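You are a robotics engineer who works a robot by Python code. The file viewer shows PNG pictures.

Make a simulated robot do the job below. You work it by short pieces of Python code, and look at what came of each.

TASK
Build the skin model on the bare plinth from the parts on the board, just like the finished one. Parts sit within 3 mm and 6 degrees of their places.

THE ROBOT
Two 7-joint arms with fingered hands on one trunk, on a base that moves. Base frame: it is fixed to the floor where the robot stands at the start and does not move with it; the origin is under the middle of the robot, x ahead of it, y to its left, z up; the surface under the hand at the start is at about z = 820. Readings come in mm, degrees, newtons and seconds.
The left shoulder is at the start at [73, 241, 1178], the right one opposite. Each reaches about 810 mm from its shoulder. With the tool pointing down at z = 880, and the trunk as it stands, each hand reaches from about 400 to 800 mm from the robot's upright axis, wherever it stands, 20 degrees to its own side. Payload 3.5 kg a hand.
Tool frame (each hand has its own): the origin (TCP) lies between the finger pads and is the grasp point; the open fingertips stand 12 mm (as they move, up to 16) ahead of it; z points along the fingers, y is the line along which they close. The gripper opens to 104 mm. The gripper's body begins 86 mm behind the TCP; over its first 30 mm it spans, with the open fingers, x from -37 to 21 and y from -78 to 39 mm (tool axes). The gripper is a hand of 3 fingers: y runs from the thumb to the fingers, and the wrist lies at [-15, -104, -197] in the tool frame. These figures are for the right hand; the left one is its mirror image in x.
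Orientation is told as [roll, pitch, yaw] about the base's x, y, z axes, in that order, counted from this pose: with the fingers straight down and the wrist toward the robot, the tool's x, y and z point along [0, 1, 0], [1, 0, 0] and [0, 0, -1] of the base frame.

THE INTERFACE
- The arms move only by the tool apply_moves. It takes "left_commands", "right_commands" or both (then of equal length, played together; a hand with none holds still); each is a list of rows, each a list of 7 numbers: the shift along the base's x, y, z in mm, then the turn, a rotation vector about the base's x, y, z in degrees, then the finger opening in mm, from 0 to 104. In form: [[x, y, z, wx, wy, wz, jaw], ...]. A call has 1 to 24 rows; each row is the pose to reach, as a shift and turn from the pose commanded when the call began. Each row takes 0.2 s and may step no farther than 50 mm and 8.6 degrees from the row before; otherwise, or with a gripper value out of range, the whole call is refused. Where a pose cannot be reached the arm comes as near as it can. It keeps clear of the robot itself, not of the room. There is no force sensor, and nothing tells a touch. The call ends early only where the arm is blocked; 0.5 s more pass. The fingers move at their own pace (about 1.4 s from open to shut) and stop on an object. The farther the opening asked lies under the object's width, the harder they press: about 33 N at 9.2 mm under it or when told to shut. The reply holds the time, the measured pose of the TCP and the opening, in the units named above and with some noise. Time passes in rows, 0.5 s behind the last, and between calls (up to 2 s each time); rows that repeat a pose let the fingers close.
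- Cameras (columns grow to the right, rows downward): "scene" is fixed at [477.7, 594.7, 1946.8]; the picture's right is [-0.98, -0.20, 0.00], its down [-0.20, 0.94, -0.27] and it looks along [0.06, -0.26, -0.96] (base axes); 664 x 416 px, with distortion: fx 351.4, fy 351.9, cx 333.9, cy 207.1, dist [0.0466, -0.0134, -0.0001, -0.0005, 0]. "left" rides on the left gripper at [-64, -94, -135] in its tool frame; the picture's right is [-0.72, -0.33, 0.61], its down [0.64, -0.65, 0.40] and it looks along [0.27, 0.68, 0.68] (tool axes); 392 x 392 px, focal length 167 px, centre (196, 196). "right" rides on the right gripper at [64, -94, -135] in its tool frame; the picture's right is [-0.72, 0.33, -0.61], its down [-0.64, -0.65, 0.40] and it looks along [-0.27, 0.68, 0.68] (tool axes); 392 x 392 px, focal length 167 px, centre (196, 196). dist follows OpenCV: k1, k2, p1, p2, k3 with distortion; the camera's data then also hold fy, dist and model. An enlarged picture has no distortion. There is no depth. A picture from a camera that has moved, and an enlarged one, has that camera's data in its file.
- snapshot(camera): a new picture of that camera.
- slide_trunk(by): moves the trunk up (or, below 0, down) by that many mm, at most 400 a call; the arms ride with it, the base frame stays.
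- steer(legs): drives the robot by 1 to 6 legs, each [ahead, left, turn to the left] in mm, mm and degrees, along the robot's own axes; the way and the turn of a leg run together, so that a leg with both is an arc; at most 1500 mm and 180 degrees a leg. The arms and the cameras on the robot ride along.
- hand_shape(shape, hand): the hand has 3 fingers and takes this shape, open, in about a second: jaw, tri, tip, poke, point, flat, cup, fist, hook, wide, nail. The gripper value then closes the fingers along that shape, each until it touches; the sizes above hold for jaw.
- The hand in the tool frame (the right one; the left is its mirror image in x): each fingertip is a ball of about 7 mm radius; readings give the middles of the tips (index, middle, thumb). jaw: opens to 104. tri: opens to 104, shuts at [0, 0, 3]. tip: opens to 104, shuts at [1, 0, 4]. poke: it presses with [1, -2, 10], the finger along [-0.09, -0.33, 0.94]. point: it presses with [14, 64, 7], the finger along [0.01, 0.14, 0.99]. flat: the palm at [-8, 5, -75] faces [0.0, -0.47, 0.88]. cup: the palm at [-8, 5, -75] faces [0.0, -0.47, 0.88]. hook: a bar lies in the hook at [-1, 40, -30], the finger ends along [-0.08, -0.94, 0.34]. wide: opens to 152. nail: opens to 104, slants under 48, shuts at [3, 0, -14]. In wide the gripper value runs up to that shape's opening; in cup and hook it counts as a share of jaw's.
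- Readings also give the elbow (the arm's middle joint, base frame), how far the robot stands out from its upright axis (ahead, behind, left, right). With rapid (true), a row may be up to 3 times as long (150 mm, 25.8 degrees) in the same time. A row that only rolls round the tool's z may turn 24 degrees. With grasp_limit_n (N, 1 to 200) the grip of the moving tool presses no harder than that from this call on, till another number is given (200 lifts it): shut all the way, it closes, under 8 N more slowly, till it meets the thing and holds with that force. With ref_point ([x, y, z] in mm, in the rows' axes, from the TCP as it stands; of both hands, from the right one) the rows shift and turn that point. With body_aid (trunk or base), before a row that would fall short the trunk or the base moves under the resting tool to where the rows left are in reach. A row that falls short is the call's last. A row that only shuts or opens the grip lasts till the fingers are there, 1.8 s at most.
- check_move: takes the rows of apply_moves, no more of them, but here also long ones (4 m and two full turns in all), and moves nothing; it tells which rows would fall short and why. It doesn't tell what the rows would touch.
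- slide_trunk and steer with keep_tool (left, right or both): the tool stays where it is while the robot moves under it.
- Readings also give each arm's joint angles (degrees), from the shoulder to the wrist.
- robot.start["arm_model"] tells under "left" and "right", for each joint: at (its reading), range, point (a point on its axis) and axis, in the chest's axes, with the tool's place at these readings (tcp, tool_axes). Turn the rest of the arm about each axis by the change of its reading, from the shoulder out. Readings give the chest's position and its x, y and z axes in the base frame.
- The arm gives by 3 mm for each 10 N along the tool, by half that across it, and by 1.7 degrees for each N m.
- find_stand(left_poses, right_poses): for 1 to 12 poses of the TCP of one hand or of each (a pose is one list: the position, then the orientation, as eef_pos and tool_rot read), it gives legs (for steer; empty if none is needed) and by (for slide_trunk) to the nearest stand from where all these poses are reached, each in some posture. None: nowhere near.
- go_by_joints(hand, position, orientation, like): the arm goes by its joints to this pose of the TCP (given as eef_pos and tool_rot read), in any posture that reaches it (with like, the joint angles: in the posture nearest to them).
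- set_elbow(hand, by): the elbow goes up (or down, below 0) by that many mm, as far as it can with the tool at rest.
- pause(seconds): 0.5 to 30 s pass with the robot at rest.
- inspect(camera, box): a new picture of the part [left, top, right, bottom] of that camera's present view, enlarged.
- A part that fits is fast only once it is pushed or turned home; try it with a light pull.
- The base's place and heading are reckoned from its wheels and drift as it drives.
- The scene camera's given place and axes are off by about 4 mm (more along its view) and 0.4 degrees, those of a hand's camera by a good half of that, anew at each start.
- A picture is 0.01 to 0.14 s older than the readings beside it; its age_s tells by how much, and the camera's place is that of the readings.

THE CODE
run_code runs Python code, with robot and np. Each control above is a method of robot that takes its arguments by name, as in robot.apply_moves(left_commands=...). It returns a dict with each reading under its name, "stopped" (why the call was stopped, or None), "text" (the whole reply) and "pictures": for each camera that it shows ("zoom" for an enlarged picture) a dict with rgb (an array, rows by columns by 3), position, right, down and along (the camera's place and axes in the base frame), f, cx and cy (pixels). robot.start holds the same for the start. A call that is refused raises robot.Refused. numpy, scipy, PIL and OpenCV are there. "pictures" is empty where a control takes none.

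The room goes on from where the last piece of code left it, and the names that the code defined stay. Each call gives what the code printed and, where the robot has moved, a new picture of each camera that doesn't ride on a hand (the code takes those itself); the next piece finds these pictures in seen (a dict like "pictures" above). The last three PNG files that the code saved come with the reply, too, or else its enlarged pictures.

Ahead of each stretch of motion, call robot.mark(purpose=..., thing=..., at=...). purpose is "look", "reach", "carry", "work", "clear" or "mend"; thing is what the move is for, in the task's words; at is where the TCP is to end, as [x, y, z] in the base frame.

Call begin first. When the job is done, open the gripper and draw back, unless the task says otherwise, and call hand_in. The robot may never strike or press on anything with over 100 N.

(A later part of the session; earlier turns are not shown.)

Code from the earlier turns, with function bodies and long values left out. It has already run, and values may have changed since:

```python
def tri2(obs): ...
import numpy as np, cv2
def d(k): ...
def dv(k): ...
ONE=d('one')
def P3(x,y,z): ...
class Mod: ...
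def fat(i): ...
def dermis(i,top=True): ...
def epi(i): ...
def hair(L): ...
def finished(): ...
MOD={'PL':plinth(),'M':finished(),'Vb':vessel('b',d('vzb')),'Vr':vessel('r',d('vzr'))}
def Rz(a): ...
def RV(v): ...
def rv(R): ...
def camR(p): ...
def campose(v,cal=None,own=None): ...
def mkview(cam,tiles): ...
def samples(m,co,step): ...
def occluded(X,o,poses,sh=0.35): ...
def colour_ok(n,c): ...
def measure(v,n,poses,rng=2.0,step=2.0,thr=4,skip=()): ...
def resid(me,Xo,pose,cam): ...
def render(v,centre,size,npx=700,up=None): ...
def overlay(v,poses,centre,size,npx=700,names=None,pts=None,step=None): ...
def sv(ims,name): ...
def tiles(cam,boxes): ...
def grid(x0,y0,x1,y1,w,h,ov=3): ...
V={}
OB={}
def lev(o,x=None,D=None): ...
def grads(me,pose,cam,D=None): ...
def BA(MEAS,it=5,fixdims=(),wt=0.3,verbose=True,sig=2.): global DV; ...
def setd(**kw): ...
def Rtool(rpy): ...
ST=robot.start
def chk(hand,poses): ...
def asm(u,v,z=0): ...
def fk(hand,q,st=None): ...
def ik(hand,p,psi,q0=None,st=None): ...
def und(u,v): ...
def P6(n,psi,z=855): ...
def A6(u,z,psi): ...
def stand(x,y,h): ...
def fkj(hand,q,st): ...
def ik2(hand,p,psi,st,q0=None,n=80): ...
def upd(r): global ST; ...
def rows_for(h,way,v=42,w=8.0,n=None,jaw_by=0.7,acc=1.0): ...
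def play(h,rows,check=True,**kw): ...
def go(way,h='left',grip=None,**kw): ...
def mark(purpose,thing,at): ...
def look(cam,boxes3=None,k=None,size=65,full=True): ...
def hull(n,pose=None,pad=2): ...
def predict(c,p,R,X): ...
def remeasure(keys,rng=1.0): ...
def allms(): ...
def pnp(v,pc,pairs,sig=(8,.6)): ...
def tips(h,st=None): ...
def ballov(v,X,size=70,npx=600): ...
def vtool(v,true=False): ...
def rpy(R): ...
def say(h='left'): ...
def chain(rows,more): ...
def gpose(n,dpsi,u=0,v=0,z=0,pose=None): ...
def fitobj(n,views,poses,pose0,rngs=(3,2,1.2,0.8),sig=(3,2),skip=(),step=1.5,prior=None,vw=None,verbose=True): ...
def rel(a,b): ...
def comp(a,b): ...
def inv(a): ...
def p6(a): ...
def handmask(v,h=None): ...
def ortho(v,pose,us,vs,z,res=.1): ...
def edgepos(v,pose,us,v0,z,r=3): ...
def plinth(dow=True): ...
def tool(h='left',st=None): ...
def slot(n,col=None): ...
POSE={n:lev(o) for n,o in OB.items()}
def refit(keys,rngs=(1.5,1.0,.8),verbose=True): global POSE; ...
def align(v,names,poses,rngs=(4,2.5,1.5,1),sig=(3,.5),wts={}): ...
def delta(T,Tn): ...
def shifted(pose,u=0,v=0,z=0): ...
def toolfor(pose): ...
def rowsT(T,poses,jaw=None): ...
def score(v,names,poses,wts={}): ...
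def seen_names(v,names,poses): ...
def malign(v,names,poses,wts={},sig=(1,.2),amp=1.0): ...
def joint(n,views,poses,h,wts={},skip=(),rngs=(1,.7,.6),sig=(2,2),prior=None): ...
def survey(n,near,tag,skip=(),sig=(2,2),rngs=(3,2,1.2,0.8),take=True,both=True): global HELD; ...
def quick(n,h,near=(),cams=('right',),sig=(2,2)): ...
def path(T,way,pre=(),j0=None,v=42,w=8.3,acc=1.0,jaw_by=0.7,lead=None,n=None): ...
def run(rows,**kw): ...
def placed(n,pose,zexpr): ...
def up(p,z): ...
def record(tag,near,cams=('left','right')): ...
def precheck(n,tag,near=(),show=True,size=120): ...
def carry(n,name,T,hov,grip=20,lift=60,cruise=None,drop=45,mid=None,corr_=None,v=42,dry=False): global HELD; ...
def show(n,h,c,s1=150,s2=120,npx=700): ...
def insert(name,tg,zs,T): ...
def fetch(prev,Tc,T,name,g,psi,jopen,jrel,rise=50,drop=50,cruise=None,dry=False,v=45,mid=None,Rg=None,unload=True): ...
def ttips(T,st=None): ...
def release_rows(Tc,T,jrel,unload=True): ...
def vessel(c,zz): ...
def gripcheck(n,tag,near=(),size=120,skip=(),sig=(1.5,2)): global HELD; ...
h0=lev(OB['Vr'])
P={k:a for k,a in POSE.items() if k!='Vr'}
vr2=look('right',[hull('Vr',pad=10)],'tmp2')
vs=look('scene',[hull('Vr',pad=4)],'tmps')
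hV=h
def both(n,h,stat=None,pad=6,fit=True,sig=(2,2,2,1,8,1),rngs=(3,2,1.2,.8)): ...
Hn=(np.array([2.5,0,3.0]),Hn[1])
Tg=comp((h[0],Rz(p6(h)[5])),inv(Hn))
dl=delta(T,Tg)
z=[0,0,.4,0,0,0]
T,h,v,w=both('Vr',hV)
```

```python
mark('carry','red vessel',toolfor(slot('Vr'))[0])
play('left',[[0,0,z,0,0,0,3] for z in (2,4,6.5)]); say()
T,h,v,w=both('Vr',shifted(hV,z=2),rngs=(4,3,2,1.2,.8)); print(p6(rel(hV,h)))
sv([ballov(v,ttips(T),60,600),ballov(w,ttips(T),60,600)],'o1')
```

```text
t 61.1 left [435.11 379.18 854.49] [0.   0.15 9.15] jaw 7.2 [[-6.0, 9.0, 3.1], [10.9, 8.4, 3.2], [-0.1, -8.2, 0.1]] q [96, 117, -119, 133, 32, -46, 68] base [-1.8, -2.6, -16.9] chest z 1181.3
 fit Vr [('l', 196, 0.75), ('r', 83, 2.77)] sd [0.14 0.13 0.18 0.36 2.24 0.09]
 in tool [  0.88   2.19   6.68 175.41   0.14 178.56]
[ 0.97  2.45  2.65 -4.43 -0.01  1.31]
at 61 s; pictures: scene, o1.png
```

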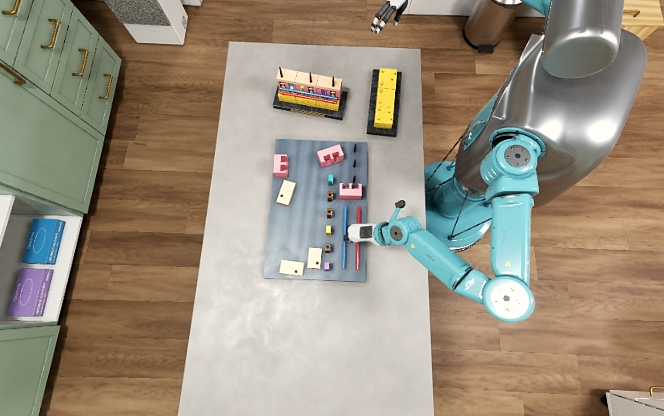

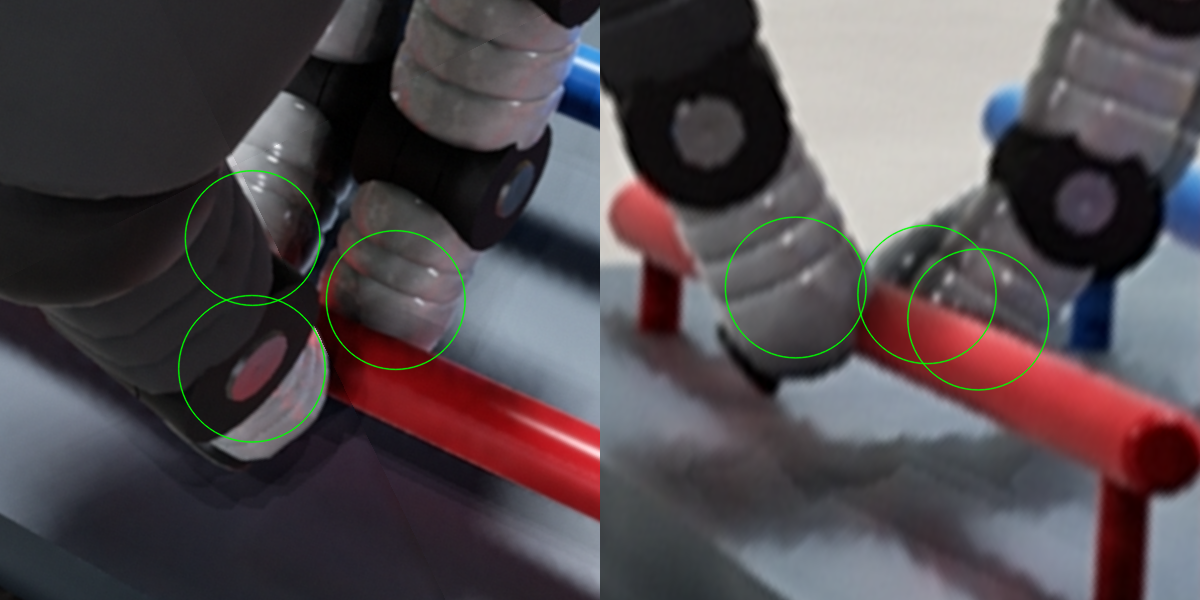

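```python
P={k:a for k,a in POSE.items() if k!='Vr'}
def multifit(n,views,P,starts,sig,rngs=(2,1.2,.8,.6)):
    res=[]
    for s in starts:
        try: f=fitobj(n,views,P,s,sig=sig,rngs=rngs,verbose=False)
        except Exception: continue
        res.append((sum(score(x,[n],{**P,n:f}) for x in views),f))
    res.sort(key=lambda a:-a[0]); print(' scores',[int(a[0]) for a in res[:6]]); return res[0][1]
def tweak(p,dz=0,rx=0,ry=0,rz=0,du=0,dv_=0): return p[0]+p[1]@[du,dv_,dz],p[1]@RV([rx,ry,rz])
h=multifit('Vr',[v,w],P,[tweak(hV,dz,0,ry) for dz in(3,5.5) for ry in(0,-1.5,-3)],(3,3,3,3,8,3)); print(p6(rel(hV,h)),p6(rel(T,h)))
Q={**P,'Vr':h}; sv([overlay(w,Q,shifted(h,0,0,-5)[0],90,700,['Vr']),overlay(v,Q,shifted(h,88,0,-7)[0],50,700,['Vr'])],'o1')
```

```text
scores [222, 222, 222, 144, 88, 86]
[-0.3   0.61  5.23 -2.28 -2.17 -0.2 ] [   2.15    0.36    4.11  177.56    2.3  -179.93]
at 61 s; pictures: o1.png
```

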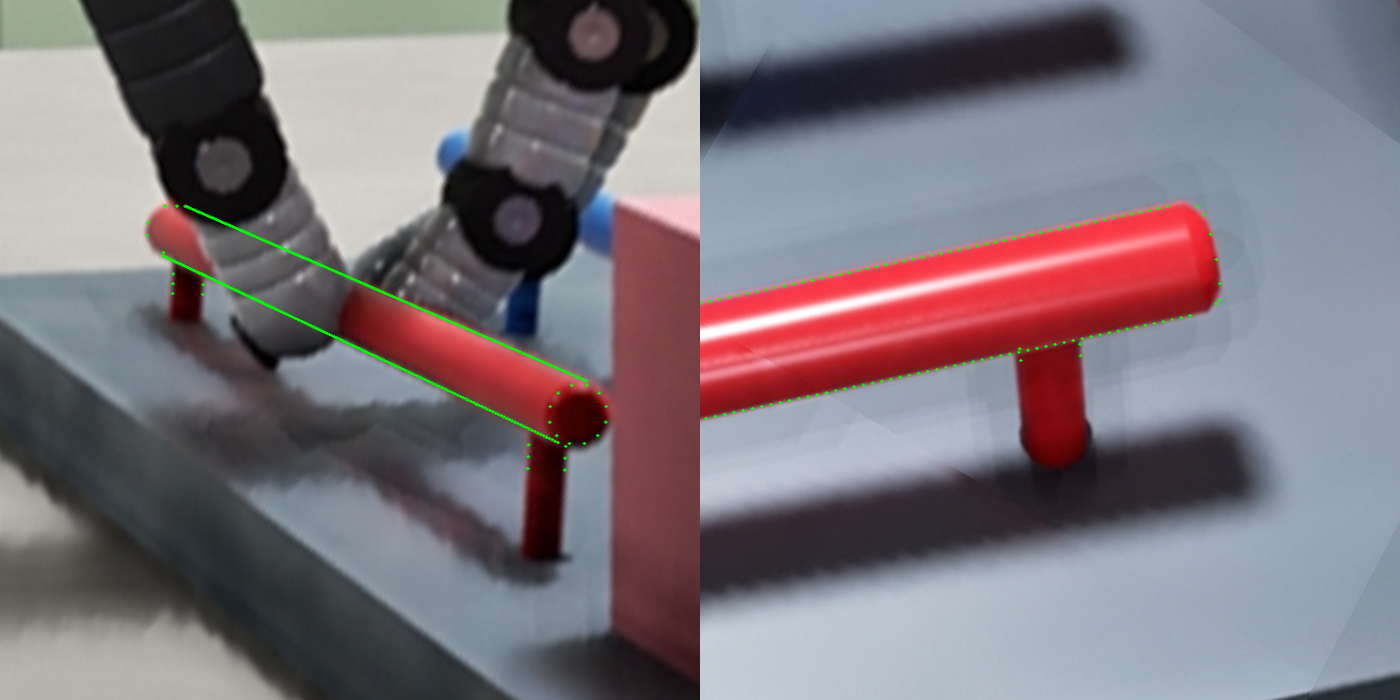

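```python
HELD=rel(T,h)
play('left',[[0,0,z,0,0,0,3] for z in (3,6,10,15,21)]); say()
POSE.pop('Vr'); MOD['Vr']=vessel('r',18*ONE)
T,h,v,w=both('Vr',comp(tool(),HELD),pad=10,fit=False); h=comp(T,HELD)
h=multifit('Vr',[v,w],POSE,[tweak(h,dz,0,ry) for dz in(0,-2) for ry in(2,0,-2)],(3,3,3,3,8,3)); print(p6(rel(T,h)))
Q={**POSE,'Vr':h}; sv([overlay(w,Q,shifted(h,0,0,-8)[0],100,600,['Vr']),overlay(v,Q,shifted(h,88,0,-10)[0],50,600,['Vr']),overlay(v,Q,shifted(h,-88,0,-10)[0],50,600,['Vr'])],'o1')
```

```text
t 62.6 left [436.28 379.74 876.09] [0.15 0.15 9.16] jaw 7.3 [[-7.0, 7.4, 3.3], [10.9, 8.4, 3.2], [-0.1, -9.1, 1.4]] q [94, 119, -113, 135, 37, -48, 64] base [-1.8, -2.6, -16.9] chest z 1181.3
 in tool [   2.73    0.99    3.48  177.53    2.32 -179.94]
 scores [269, 268, 268, 165, 76, 73]
[   1.97   -0.      4.66  176.85    0.59 -178.89]
at 63 s; pictures: scene, o1.png
```

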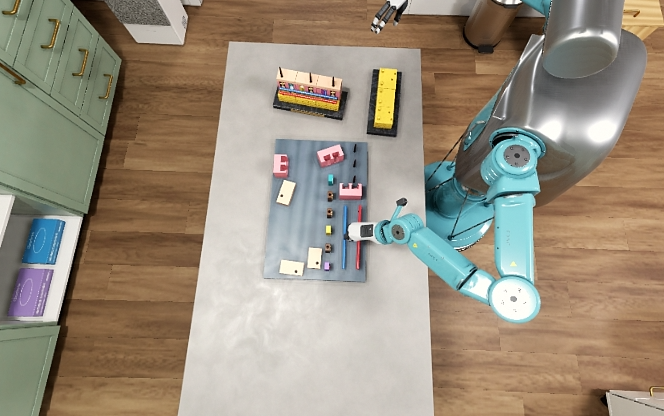

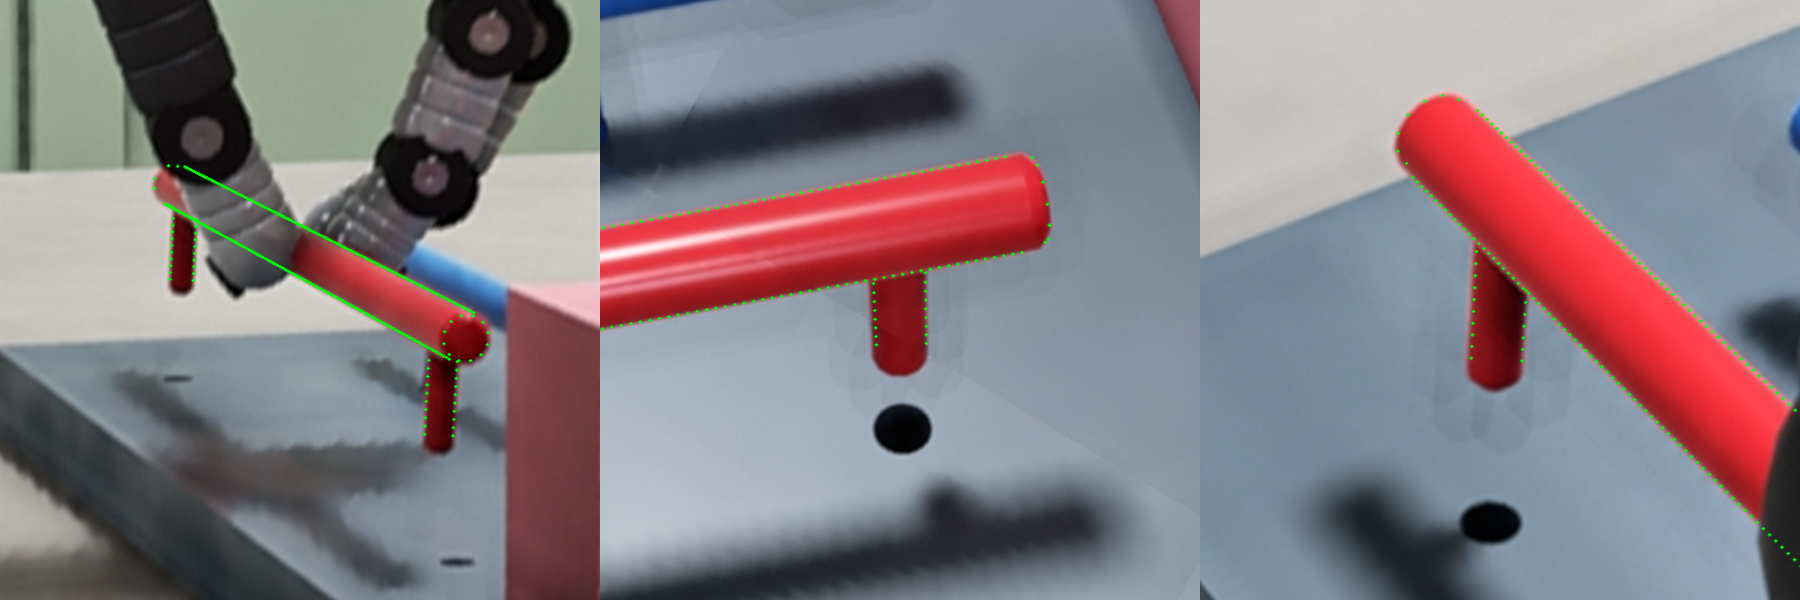

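```python
HELD=rel(T,h)
def vslot(c):
    a=shifted(POSE['F1'],-dv('h%sx'%c)-dv('c1'),dv('h%sy'%c),dv('Hf'))[0]; b=shifted(POSE['F3'],dv('h%sx'%c)-dv('c3'),dv('h%sy'%c),dv('Hf'))[0]
    return (a+b)/2+[0,0,dv('mz'+c)],Rz(np.degrees(np.arctan2(b[1]-a[1],b[0]-a[0]))),np.linalg.norm(b-a)
tg=vslot('r')[:2]; print(p6(rel(slot('Vr'),tg)),vslot('r')[2])
# keep the hand upright about the rod: the legs are straightened after measuring
tp=toolfor(shifted(tg,z=18)); print(tp[0],rpy(tp[1]))
p=T[0]
way=[(up(p,45),T[1],None),((492,310,938),9,None),((512,190,945),8,None),((470,10,945),6,None),(up(tp[0],28),tp[1],None),(tp[0],tp[1],None)]
rows=path(T,way,v=40,lead=1.5,acc=2); print(len(rows)); run(rows); say()
h,T,vl,vr=survey('Vr',['F1','F2','F3'],'18',sig=(2,2,2,2,6,2))
print('part vs slot',p6(rel(tg,h)))
def legs(c,h,L): return [p6(rel(tg,shifted(h,s*dv('h%sx'%c),0,-L)))[:3]-[s*dv('h%sx'%c),0,-dv('mz'+c)] for s in(-1,1)]
print('leg tips over holes',legs('r',h,19.5))
Q={**POSE,'Vr':h}; sv([overlay(vr,Q,shifted(h,20,0,-12)[0],130,600),overlay(vl,Q,shifted(h,88,0,-18)[0],60,600),overlay(vl,Q,shifted(h,-88,0,-18)[0],60,600)],'o1')
```

```text
[0.24 0.55 0.   0.   0.   0.01] 176.9320135399023
[ 408.07 -124.38  907.58] [ 0.53 -3.16  5.96]
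19
t 66.9 left [ 407.45 -123.16  907.4 ] [ 0.32 -3.1   6.06] jaw 5.9 [[-5.2, 9.6, 2.8], [11.0, 8.4, 4.2], [0.2, -8.0, 2.1]] q [103, 3, -109, 112, 58, -100, 135] base [-1.8, -2.6, -16.9] chest z 1180.4
  left ((array([-0.95, -0.06, -0.72, -0.02,  0.05,  0.06]), 1576, 1.1), [506, 505, 353, 273])
  right ((array([ 1.06, -0.56, -1.12,  0.  ,  0.01, -0.01]), 2341, 0.94), [709, 708, 494, 324])
 joint [('l', 'PL', 41, 0.6), ('l', 'F2', 131, 0.6), ('l', 'F1', 109, 0.3), ('l', 'F3', 201, 0.7), ('l', 'Vr', 82, 2.3), ('r', 'PL', 51, 0.6), ('r', 'F2', 143, 0.6), ('r', 'F1', 128, 0.9), ('r', 'F3', 229, 0.7), ('r', 'Vr', 67, 1.7)] sd [0.27 0.16 0.32 0.25 1.59 0.08]
 in hand [   2.99    1.79    3.83  174.45   -0.13 -179.72] was [   1.97   -0.      4.66  176.85    0.59 -178.89] left-only diff [-0.2  -0.35  0.66  1.9  -0.06 -0.02]
 tool true [ 407.34 -123.35  908.57] [ 0.35 -3.06  5.98] read [ 407.45 -123.16  907.4 ]
part vs slot [-2.11  1.08 19.92 -2.5   0.5   0.88]
leg tips over holes [array([-2.26, -1.12, 10.64]), array([-2.28,  1.57,  9.12])]
at 67 s; pictures: scene, o1.png
```

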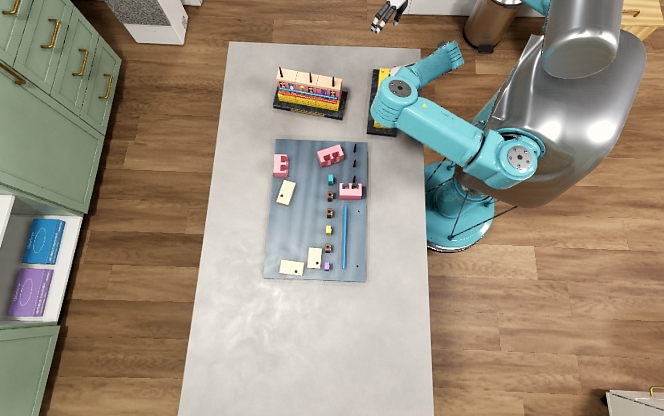

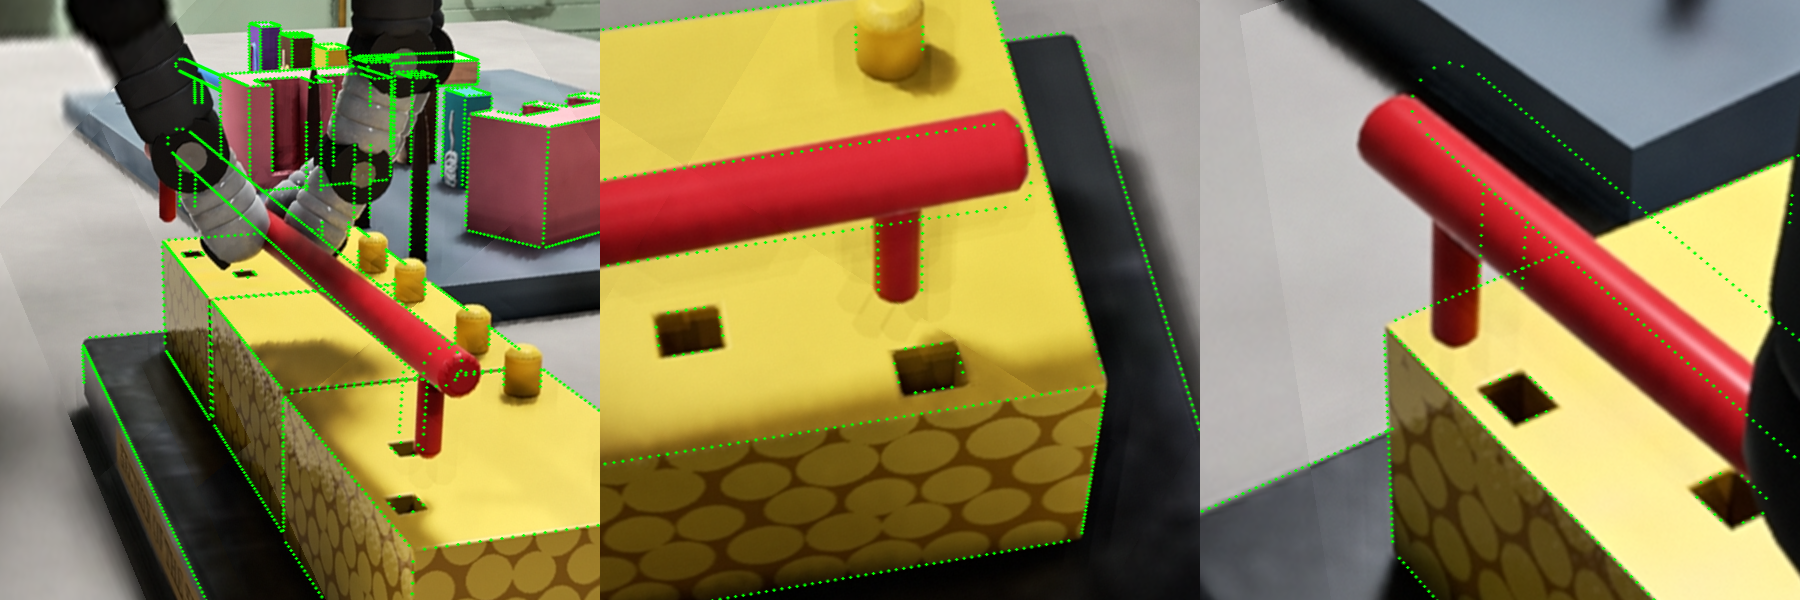

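```python
def vfit(n,h0,vl,vr,wide=True):
    global HELD
    st=[tweak(h0,0,0,ry,rz) for ry in((-1.5,0,1.5) if wide else (0,)) for rz in((-3,-1.5,0,1.5,3) if wide else (-1,0,1))]
    h=multifit(n,[vl,vr],POSE,st,(3,3,3,3,8,3),rngs=(3,2,1.2,.8,.6)); h=joint(n,[vl,vr],POSE,h,{**{k:.2 for k in POSE},'M':.05,'F1':1,'F2':1,'F3':1},sig=(3,3,3,3,8,3))
    T=vtool(vl,True); HELD=rel(T,h); print(' in hand',p6(HELD),'\n part vs slot',p6(rel(tg,h))); return h,T
for w in (vl,vr): w['own']=np.zeros(6); malign(w,list(POSE),POSE,{**{k:.2 for k in POSE},'M':.05,'F1':1,'F2':1,'F3':1})
h,T=vfit('Vr',tweak(h,rz=1),vl,vr); V['l18']['extra']=V['r18']['extra']={'Vr':h}
print('leg tips over holes',legs('r',h,19.5))
def vshow(n,h,L=18):
    x=dv('h%sx'%n[1]); Q={**POSE,n:h}; sv([overlay(vr,Q,shifted(h,50,0,-12)[0],100,600,[n,'F3','F1']),overlay(vl,Q,shifted(h,x,0,-L)[0],60,600,[n,'F3']),overlay(vl,Q,shifted(h,-x,0,-L)[0],60,600,[n,'F1'])],'o1')
vshow('Vr',h)
```

```text
scores [234, 234, 232, 231, 227, 207]
 joint [('l', 'F2', 133, 0.7), ('l', 'F1', 112, 0.3), ('l', 'F3', 203, 0.6), ('l', 'Vr', 206, 0.2), ('r', 'F2', 142, 0.6), ('r', 'F1', 126, 0.8), ('r', 'F3', 230, 0.7), ('r', 'Vr', 152, 0.5)] sd [0.09 0.12 0.1  0.1  0.5  0.03]
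 in hand [  2.53  -0.01   5.28 175.05  -0.54 177.41] 
 part vs slot [-1.63 -0.61 18.29 -1.84  0.77  3.77]
leg tips over holes [array([-1.65, -7.04,  9.43]), array([-2.05,  4.53,  7.07])]
at 67 s; pictures: o1.png
```

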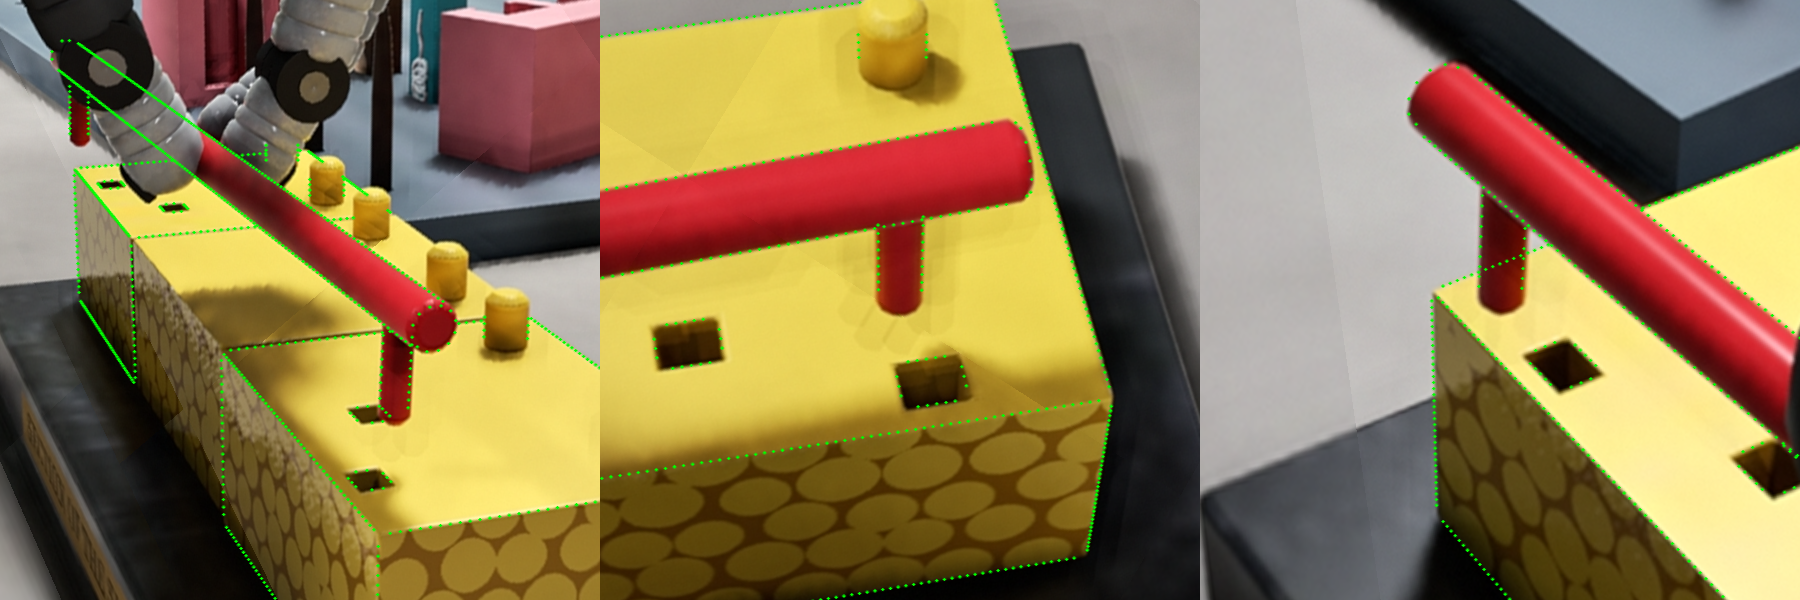

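```python
rows=rowsT(T,[toolfor(shifted(tg,z=15)),toolfor(shifted(tg,z=12.6))]); rows[0][3:6]=[a*.7 for a in rows[0][3:6]]; print(rows)
play('left',rows); say()
def vsurvey(n,tag,wide=False):
    h0=comp(tool(),HELD); near=['F1','F2','F3']; wts={**{k:.2 for k in POSE},'M':.05,'F1':1,'F2':1,'F3':1}
    vl=look('left',[hull(n,h0,6)]+[hull(k) for k in near],'l'+tag); handmask(vl); vl['tiles']+=look('left',[hull(k) for k in POSE if k not in near],size=130)['tiles']
    vr=look('right',[hull(n,h0,6)]+[hull(k) for k in near],'r'+tag); vr['tiles']+=look('right',[hull(k) for k in POSE if k not in near],size=130)['tiles']
    for w in(vl,vr): malign(w,list(POSE),{**POSE,n:h0},wts)
    h,T=vfit(n,comp(vtool(vl,True),HELD),vl,vr,wide); return h,T,vl,vr
h,T,vl,vr=vsurvey('Vr','19'); print('leg tips over holes',legs('r',h,19.5)); vshow('Vr',h)
```

```text
[[0.403, -1.511, -3.277, -0.3829, -1.3439999999999999, -2.6467, 3.0], [0.403, -1.511, -5.677, -0.547, -1.92, -3.781, 3.0]]
t 67.8 left [ 408.23 -125.61  901.76] [-0.4  -5.11  2.46] jaw 6.1 [[-5.8, 8.2, 4.5], [10.8, 9.2, 2.0], [-1.1, -7.8, 2.0]] q [103, 3, -111, 114, 54, -99, 135] base [-1.8, -2.6, -16.9] chest z 1180.3
 scores [228, 227, 163]
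 joint [('l', 'F2', 123, 0.7), ('l', 'F1', 126, 0.6), ('l', 'F3', 193, 0.7), ('l', 'Vr', 207, 0.3), ('r', 'F2', 151, 0.6), ('r', 'F1', 107, 0.8), ('r', 'F3', 233, 0.7), ('r', 'Vr', 155, 0.4)] sd [0.09 0.09 0.11 0.06 0.51 0.04]
 in hand [  2.15   0.01   5.3  175.2   -0.06 179.39] 
 part vs slot [ 1.06  0.59 12.34  0.17 -0.36 -1.86]
leg tips over holes [array([1.23, 3.5 , 1.72]), array([ 1.13, -2.21,  2.84])]
at 68 s; pictures: scene, o1.png
```

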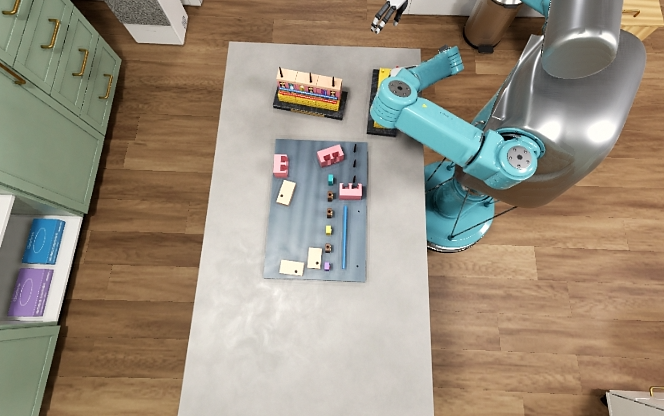

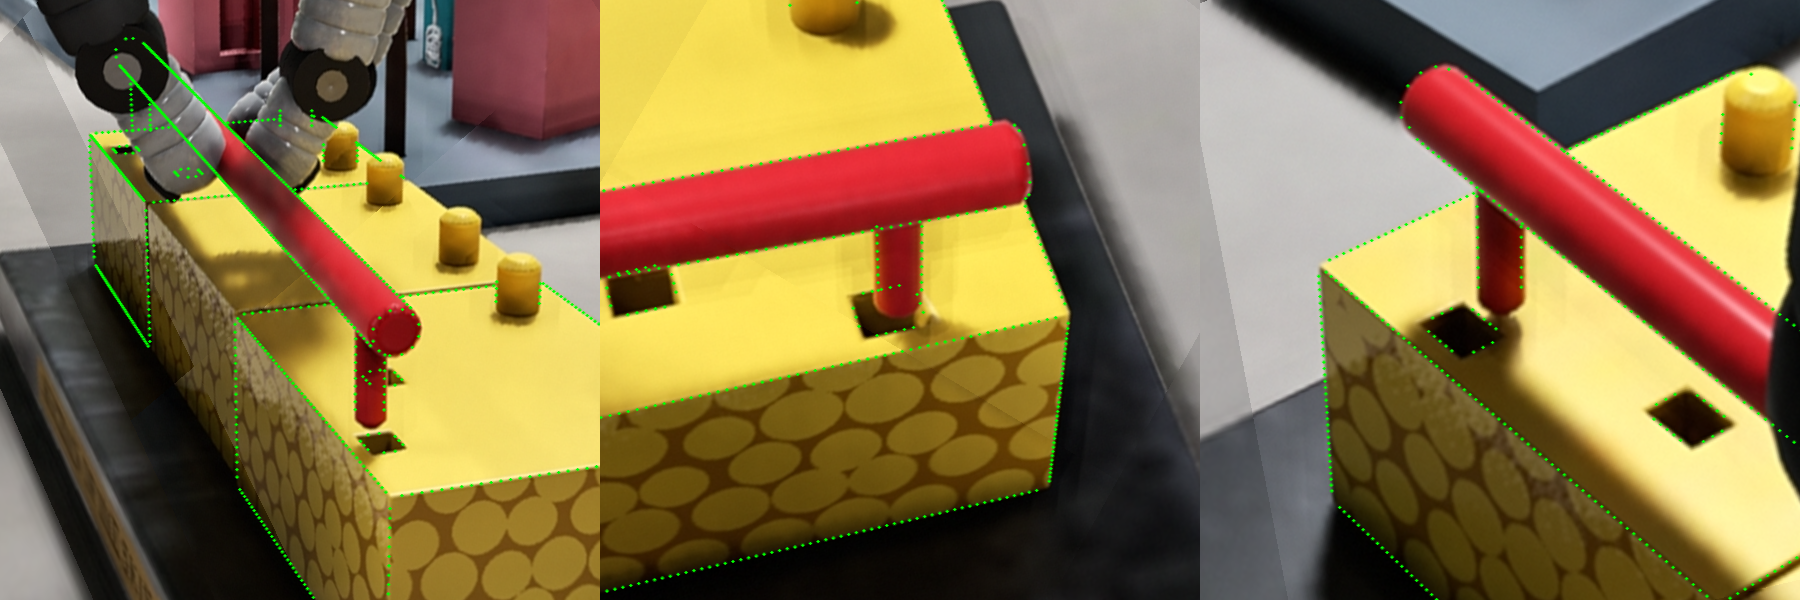

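```python
def inhand(n,H):
    v=look('left',[hull(n,comp(tool(),H),6)],size=98); handmask(v); T=vtool(v,True); h0=comp(T,H)
    res=[]
    for rz in(-2,0,2):
        f=fitobj(n,[v],{},tweak(h0,rz=rz),sig=(.4,.4,.4,1,1,3),rngs=(3,2,1,.6),verbose=False); res.append((score(v,[n],{n:f}),f))
    s,f=max(res,key=lambda a:a[0]); return rel(T,f),s
for i in range(5):
    upd(robot.pause(seconds=.5)); H,s=inhand('Vr',HELD); print(ST['time_s'],ST['left_grip_width'],ST['left_fingertips'],p6(H),int(s))
sv(render(vl,h[0],60,200)[0],'o1')
```

```text
68.3 6.1 [[-5.8, 8.2, 4.5], [10.8, 9.2, 2.0], [-1.1, -7.8, 2.0]] [  2.     0.17   5.49 175.49  -0.18 179.44] 130
68.8 6.1 [[-5.8, 8.2, 4.5], [10.8, 9.2, 2.0], [-1.1, -7.8, 2.0]] [  2.01   0.17   5.49 175.42  -0.18 179.44] 133
69.3 6.1 [[-5.8, 8.2, 4.5], [10.8, 9.2, 2.0], [-1.1, -7.8, 2.0]] [  2.     0.18   5.5  175.46  -0.2  179.43] 133
69.8 6.1 [[-5.8, 8.2, 4.5], [10.8, 9.2, 2.0], [-1.1, -7.8, 2.0]] [  2.     0.17   5.49 175.52  -0.19 179.44] 132
70.4 6.1 [[-5.8, 8.2, 4.5], [10.8, 9.2, 2.0], [-1.1, -7.8, 2.0]] [  1.99   0.19   5.51 175.49  -0.21 179.42] 131
at 70 s; pictures: scene, o1.png
```

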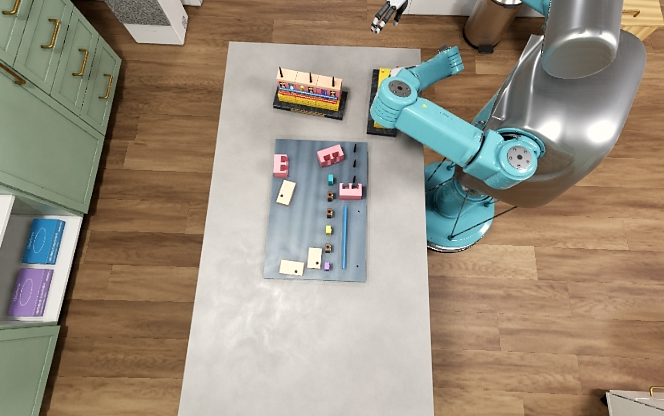

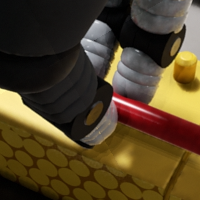

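```python
rows=rowsT(T,[toolfor(shifted(tg,z=12.2))]*2); rows[0][:6]=[a*.5 for a in rows[0][:6]]; print(rows)
play('left',rows); say()
h,T,vl,vr=vsurvey('Vr','20'); print('leg tips over holes',legs('r',h,19.5)); vshow('Vr',h)
```

```text
[[-0.2945, 0.4795, -0.076, 0.176, 0.097, 0.928, 3.0], [-0.589, 0.959, -0.152, 0.352, 0.194, 1.856, 3.0]]
t 71.2 left [ 407.5  -124.35  901.74] [ 0.02 -4.92  4.25] jaw 6.1 [[-5.8, 8.2, 4.5], [10.8, 9.2, 2.0], [-1.1, -7.8, 2.0]] q [102, 2, -110, 113, 56, -100, 136] base [-1.8, -2.6, -16.9] chest z 1180.3
 scores [219, 216, 215]
 joint [('l', 'F2', 131, 0.9), ('l', 'F1', 118, 0.5), ('l', 'F3', 189, 0.7), ('l', 'Vr', 203, 0.4), ('r', 'F2', 152, 0.7), ('r', 'F1', 106, 0.9), ('r', 'F3', 229, 0.8), ('r', 'Vr', 149, 0.6)] sd [0.1  0.1  0.12 0.07 0.5  0.04]
 in hand [  2.11   0.02   5.3  175.22  -0.01 179.54] 
 part vs slot [ 0.4  -0.63 12.08  0.07  0.06 -0.55]
leg tips over holes [array([0.38, 0.24, 2.12]), array([ 0.37, -1.45,  1.93])]
at 71 s; pictures: scene, o1.png
```

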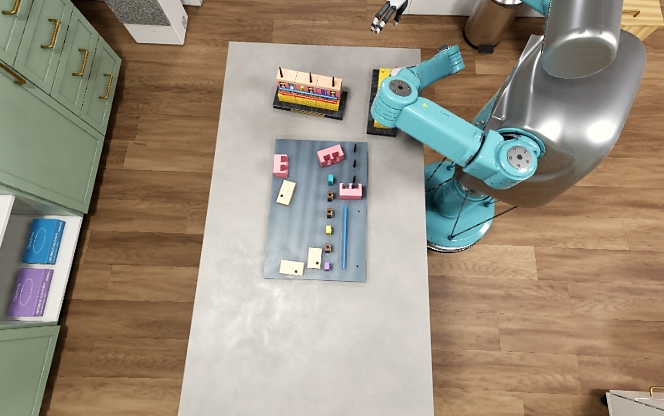

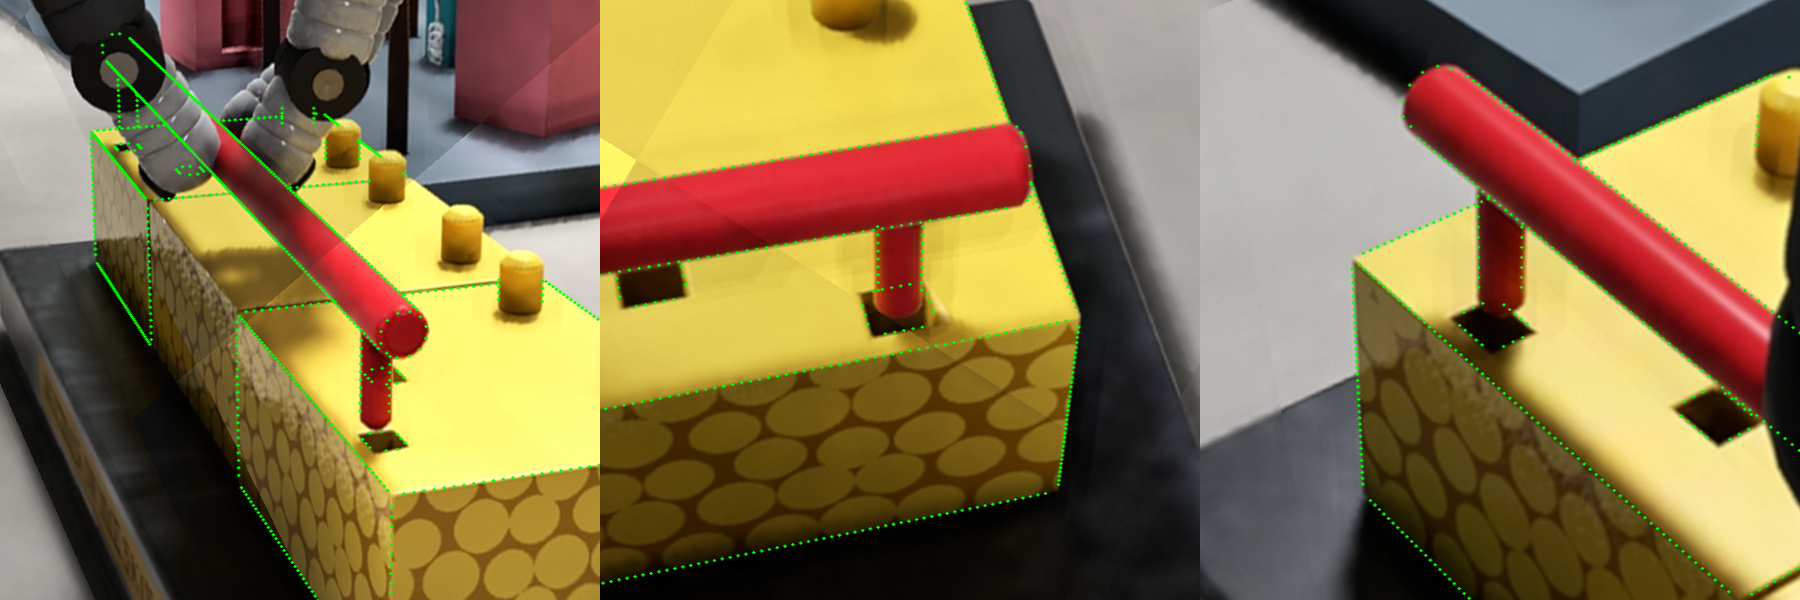

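```python
mark('work','red vessel',toolfor(tg)[0])
t2=shifted(tg,.1,-.15,0)
play('left',rowsT(T,[toolfor(shifted(t2,z=z)) for z in (11.5,10,7.5)])); say()
h,T,vl,vr=vsurvey('Vr','21'); print('leg tips over holes',legs('r',h,19.5)); vshow('Vr',h,14)
```

```text
t 72.1 left [ 407.31 -123.74  897.53] [-0.03 -4.9   4.67] jaw 6.1 [[-5.8, 8.2, 4.5], [10.8, 9.2, 2.0], [-0.2, -8.9, 2.5]] q [102, 2, -111, 113, 55, -100, 136] base [-1.8, -2.6, -16.9] chest z 1180.3
 scores [215, 214, 213]
 joint [('l', 'F2', 125, 0.7), ('l', 'F1', 110, 0.6), ('l', 'F3', 193, 0.7), ('l', 'Vr', 198, 0.4), ('r', 'F2', 145, 0.6), ('r', 'F1', 96, 0.8), ('r', 'F3', 227, 0.6), ('r', 'Vr', 160, 0.6)] sd [0.11 0.13 0.13 0.08 0.56 0.04]
 in hand [  2.13   0.     5.33 174.85   0.66 179.68] 
 part vs slot [-0.14  0.    7.7  -0.35 -0.59  0.09]
leg tips over holes [array([ 0.07, -0.26, -3.26]), array([ 0.06,  0.03, -1.45])]
at 72 s; pictures: scene, o1.png
```

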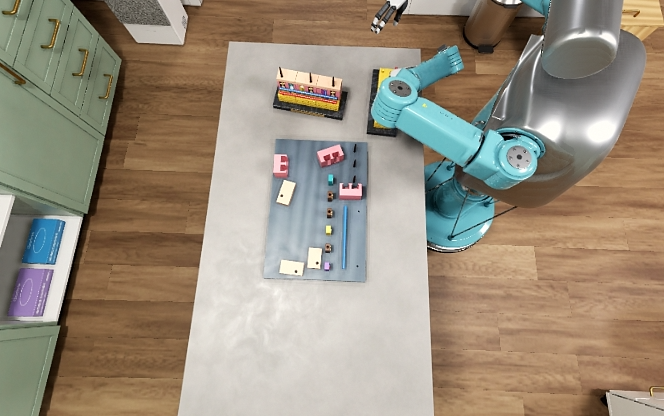

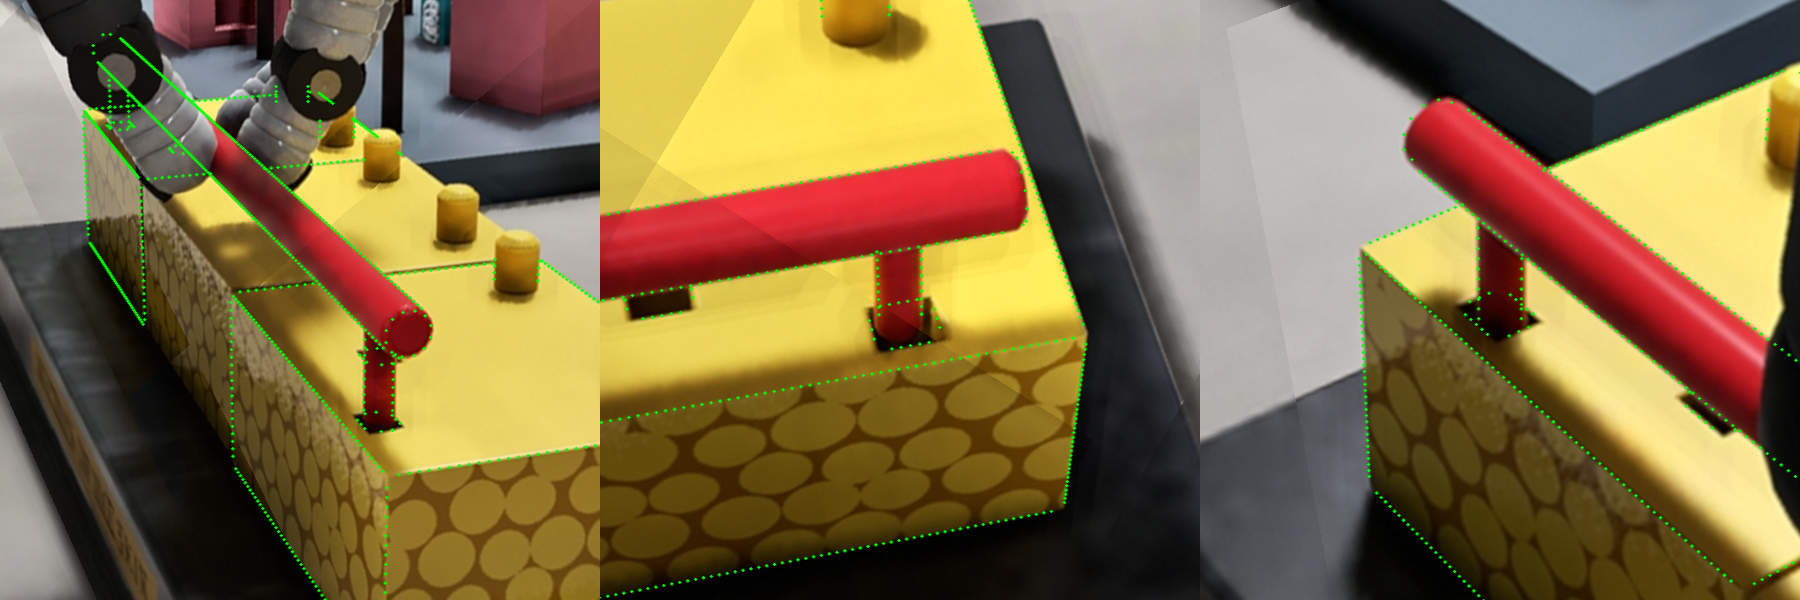

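```python
play('left',[[0,0,z,0,0,0,3] for z in (-3,-6,-8.7)]); say(); Tc=(up(T[0],-8.7),T[1])
h,T,vl,vr=vsurvey('Vr','22'); print('leg tips over holes',legs('r',h,19.5)); vshow('Vr',h,8)
```

```text
t 73.0 left [ 407.34 -123.85  889.99] [-0.01 -4.94  4.72] jaw 6.4 [[-6.0, 7.3, 3.0], [10.1, 8.5, 2.6], [-0.4, -8.6, 2.0]] q [101, 2, -112, 112, 54, -100, 136] base [-1.8, -2.6, -16.9] chest z 1180.4
 scores [204, 204, 204]
 joint [('l', 'F2', 113, 0.8), ('l', 'F1', 108, 0.6), ('l', 'F3', 189, 0.6), ('l', 'Vr', 198, 0.4), ('r', 'F2', 114, 0.5), ('r', 'F1', 61, 0.7), ('r', 'F3', 225, 0.6), ('r', 'Vr', 148, 1.1)] sd [0.1  0.12 0.12 0.11 1.03 0.05]
 in hand [  1.93  -0.18   5.51 175.25  -0.2  179.79] 
 part vs slot [ 0.37 -0.13  0.18  0.1   0.25  0.06]
leg tips over holes [array([ 0.29, -0.18, -9.49]), array([  0.29,  -0.01, -10.26])]
at 73 s; pictures: scene, o1.png
```

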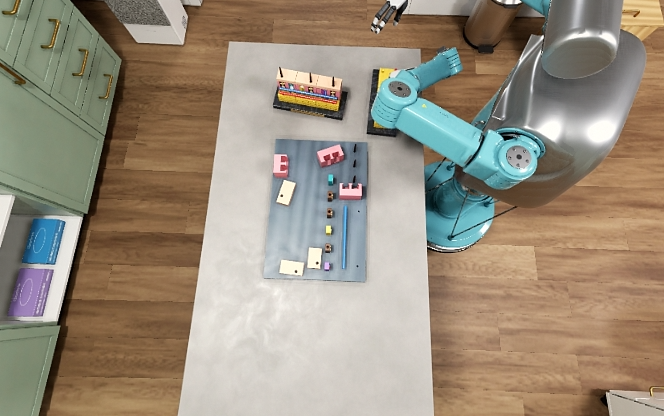

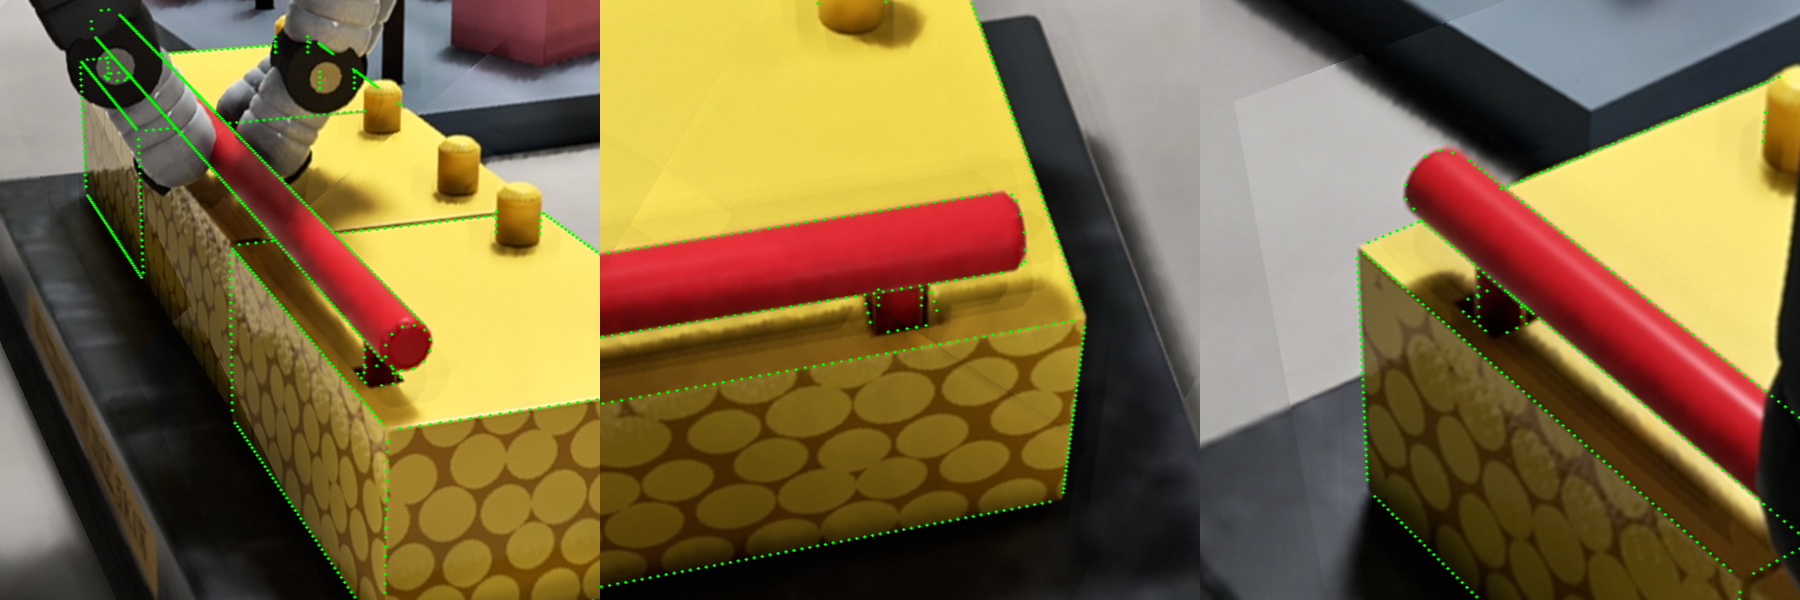

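```python
MOD['Vr']=vessel('r',d('mzr')); placed('Vr',h,d('zp')+d('Hf')+d('mzr'))
g,psi=gpose('Vb',90,2.2,0,2.0); print(g,psi); p=T[0]
way=[(up(p,32),Tc[1],20),((445,-60,940),6,20),((505,130,948),8,20),((508,290,935),9,20),(up(g,40)+[4,-2,0],psi,20),(up(g,16),psi,20),(g,psi,20)]
rows=path(Tc,way,pre=[[0,0,.8,0,0,0,3],[0,0,.8,0,0,0,20]],v=46,acc=2); print(len(rows))
mark('reach','blue vessel',g); run(rows); say()
hV=POSE['Vb']; T,h,v,w=both('Vb',hV); print(p6(rel(hV,h)))
sv([ballov(v,ttips(T),60,600),ballov(w,ttips(T),60,600)],'o1')
```

```text
[477.3 384.9 857.5] 9.248669487442328
19
t 77.9 left [477.83 385.11 856.74] [-0.01  0.19  9.1 ] jaw 21.5 [[-5.5, 16.6, 3.6], [11.0, 17.0, 3.2], [0.3, -17.9, 3.2]] q [116, 114, -130, 125, 39, -51, 57] base [-1.8, -2.6, -16.9] chest z 1186.7
 fit Vb [('l', 243, 0.62), ('r', 25, 2.67)] sd [0.2  0.09 0.27 0.21 0.64 0.15]
 in tool [   2.65    0.78    0.63  175.15    0.61 -179.69]
[-0.2   1.3   1.08 -5.06 -0.57 -0.46]
at 78 s; pictures: scene, o1.png
```

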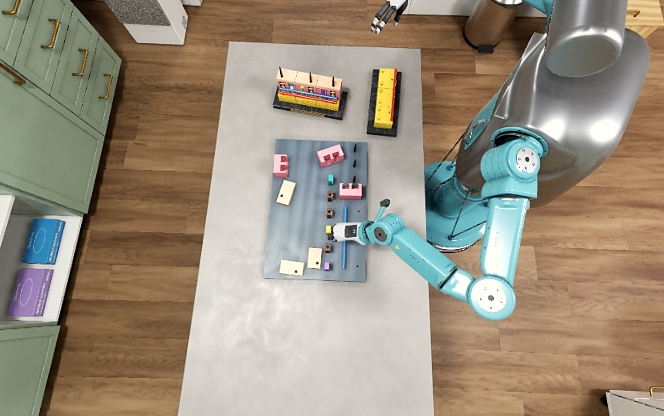

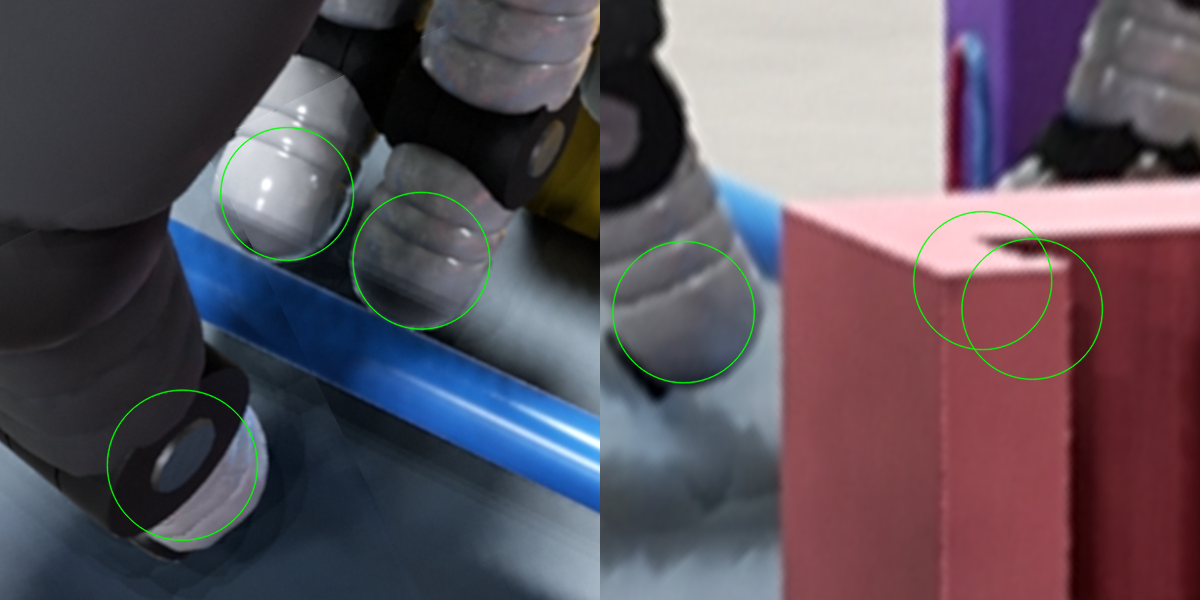

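```python
z=[0,0,.3,0,0,0]
mark('carry','blue vessel',toolfor(slot('Vb'))[0])
play('left',[z+[11],z+[7],z+[3],z+[3],z+[3]]+[[0,0,a,0,0,0,3] for a in(2,5,9,14,20,25)]); say()
POSE.pop('Vb'); MOD['Vb']=vessel('b',28*ONE); HELD=(np.array([2.2,0,3.]),Hn[1])
T,h,v,w=both('Vb',comp(tool(),HELD),pad=12,fit=False); h=comp(T,HELD)
h=multifit('Vb',[v,w],POSE,[tweak(h,dz,0,ry,rz) for dz in(1.5,-1.5) for ry in(2,0,-2) for rz in(-2,0,2)],(3,3,3,3,8,3)); HELD=rel(T,h); print(p6(HELD))
Q={**POSE,'Vb':h}; sv([overlay(w,Q,shifted(h,0,0,-8)[0],100,600,['Vb']),overlay(v,Q,shifted(h,64,0,-15)[0],70,600,['Vb']),overlay(v,Q,shifted(h,-70,0,-15)[0],70,600,['Vb'])],'o1')
```

```text
t 81.2 left [477.38 384.6  881.74] [-0.01  0.2   9.15] jaw 8.8 [[-7.6, 9.4, 3.6], [10.4, 11.2, 3.5], [0.1, -6.5, 0.9]] q [113, 115, -122, 128, 44, -54, 55] base [-1.8, -2.6, -16.9] chest z 1185.2
 in tool [  2.37  -0.53   3.52 179.99   0.01 180.  ]
 scores [133, 120, 96, 94, 92, 89]
[   1.98   -0.8     3.64  173.58    0.95 -175.6 ]
at 81 s; pictures: scene, o1.png
```

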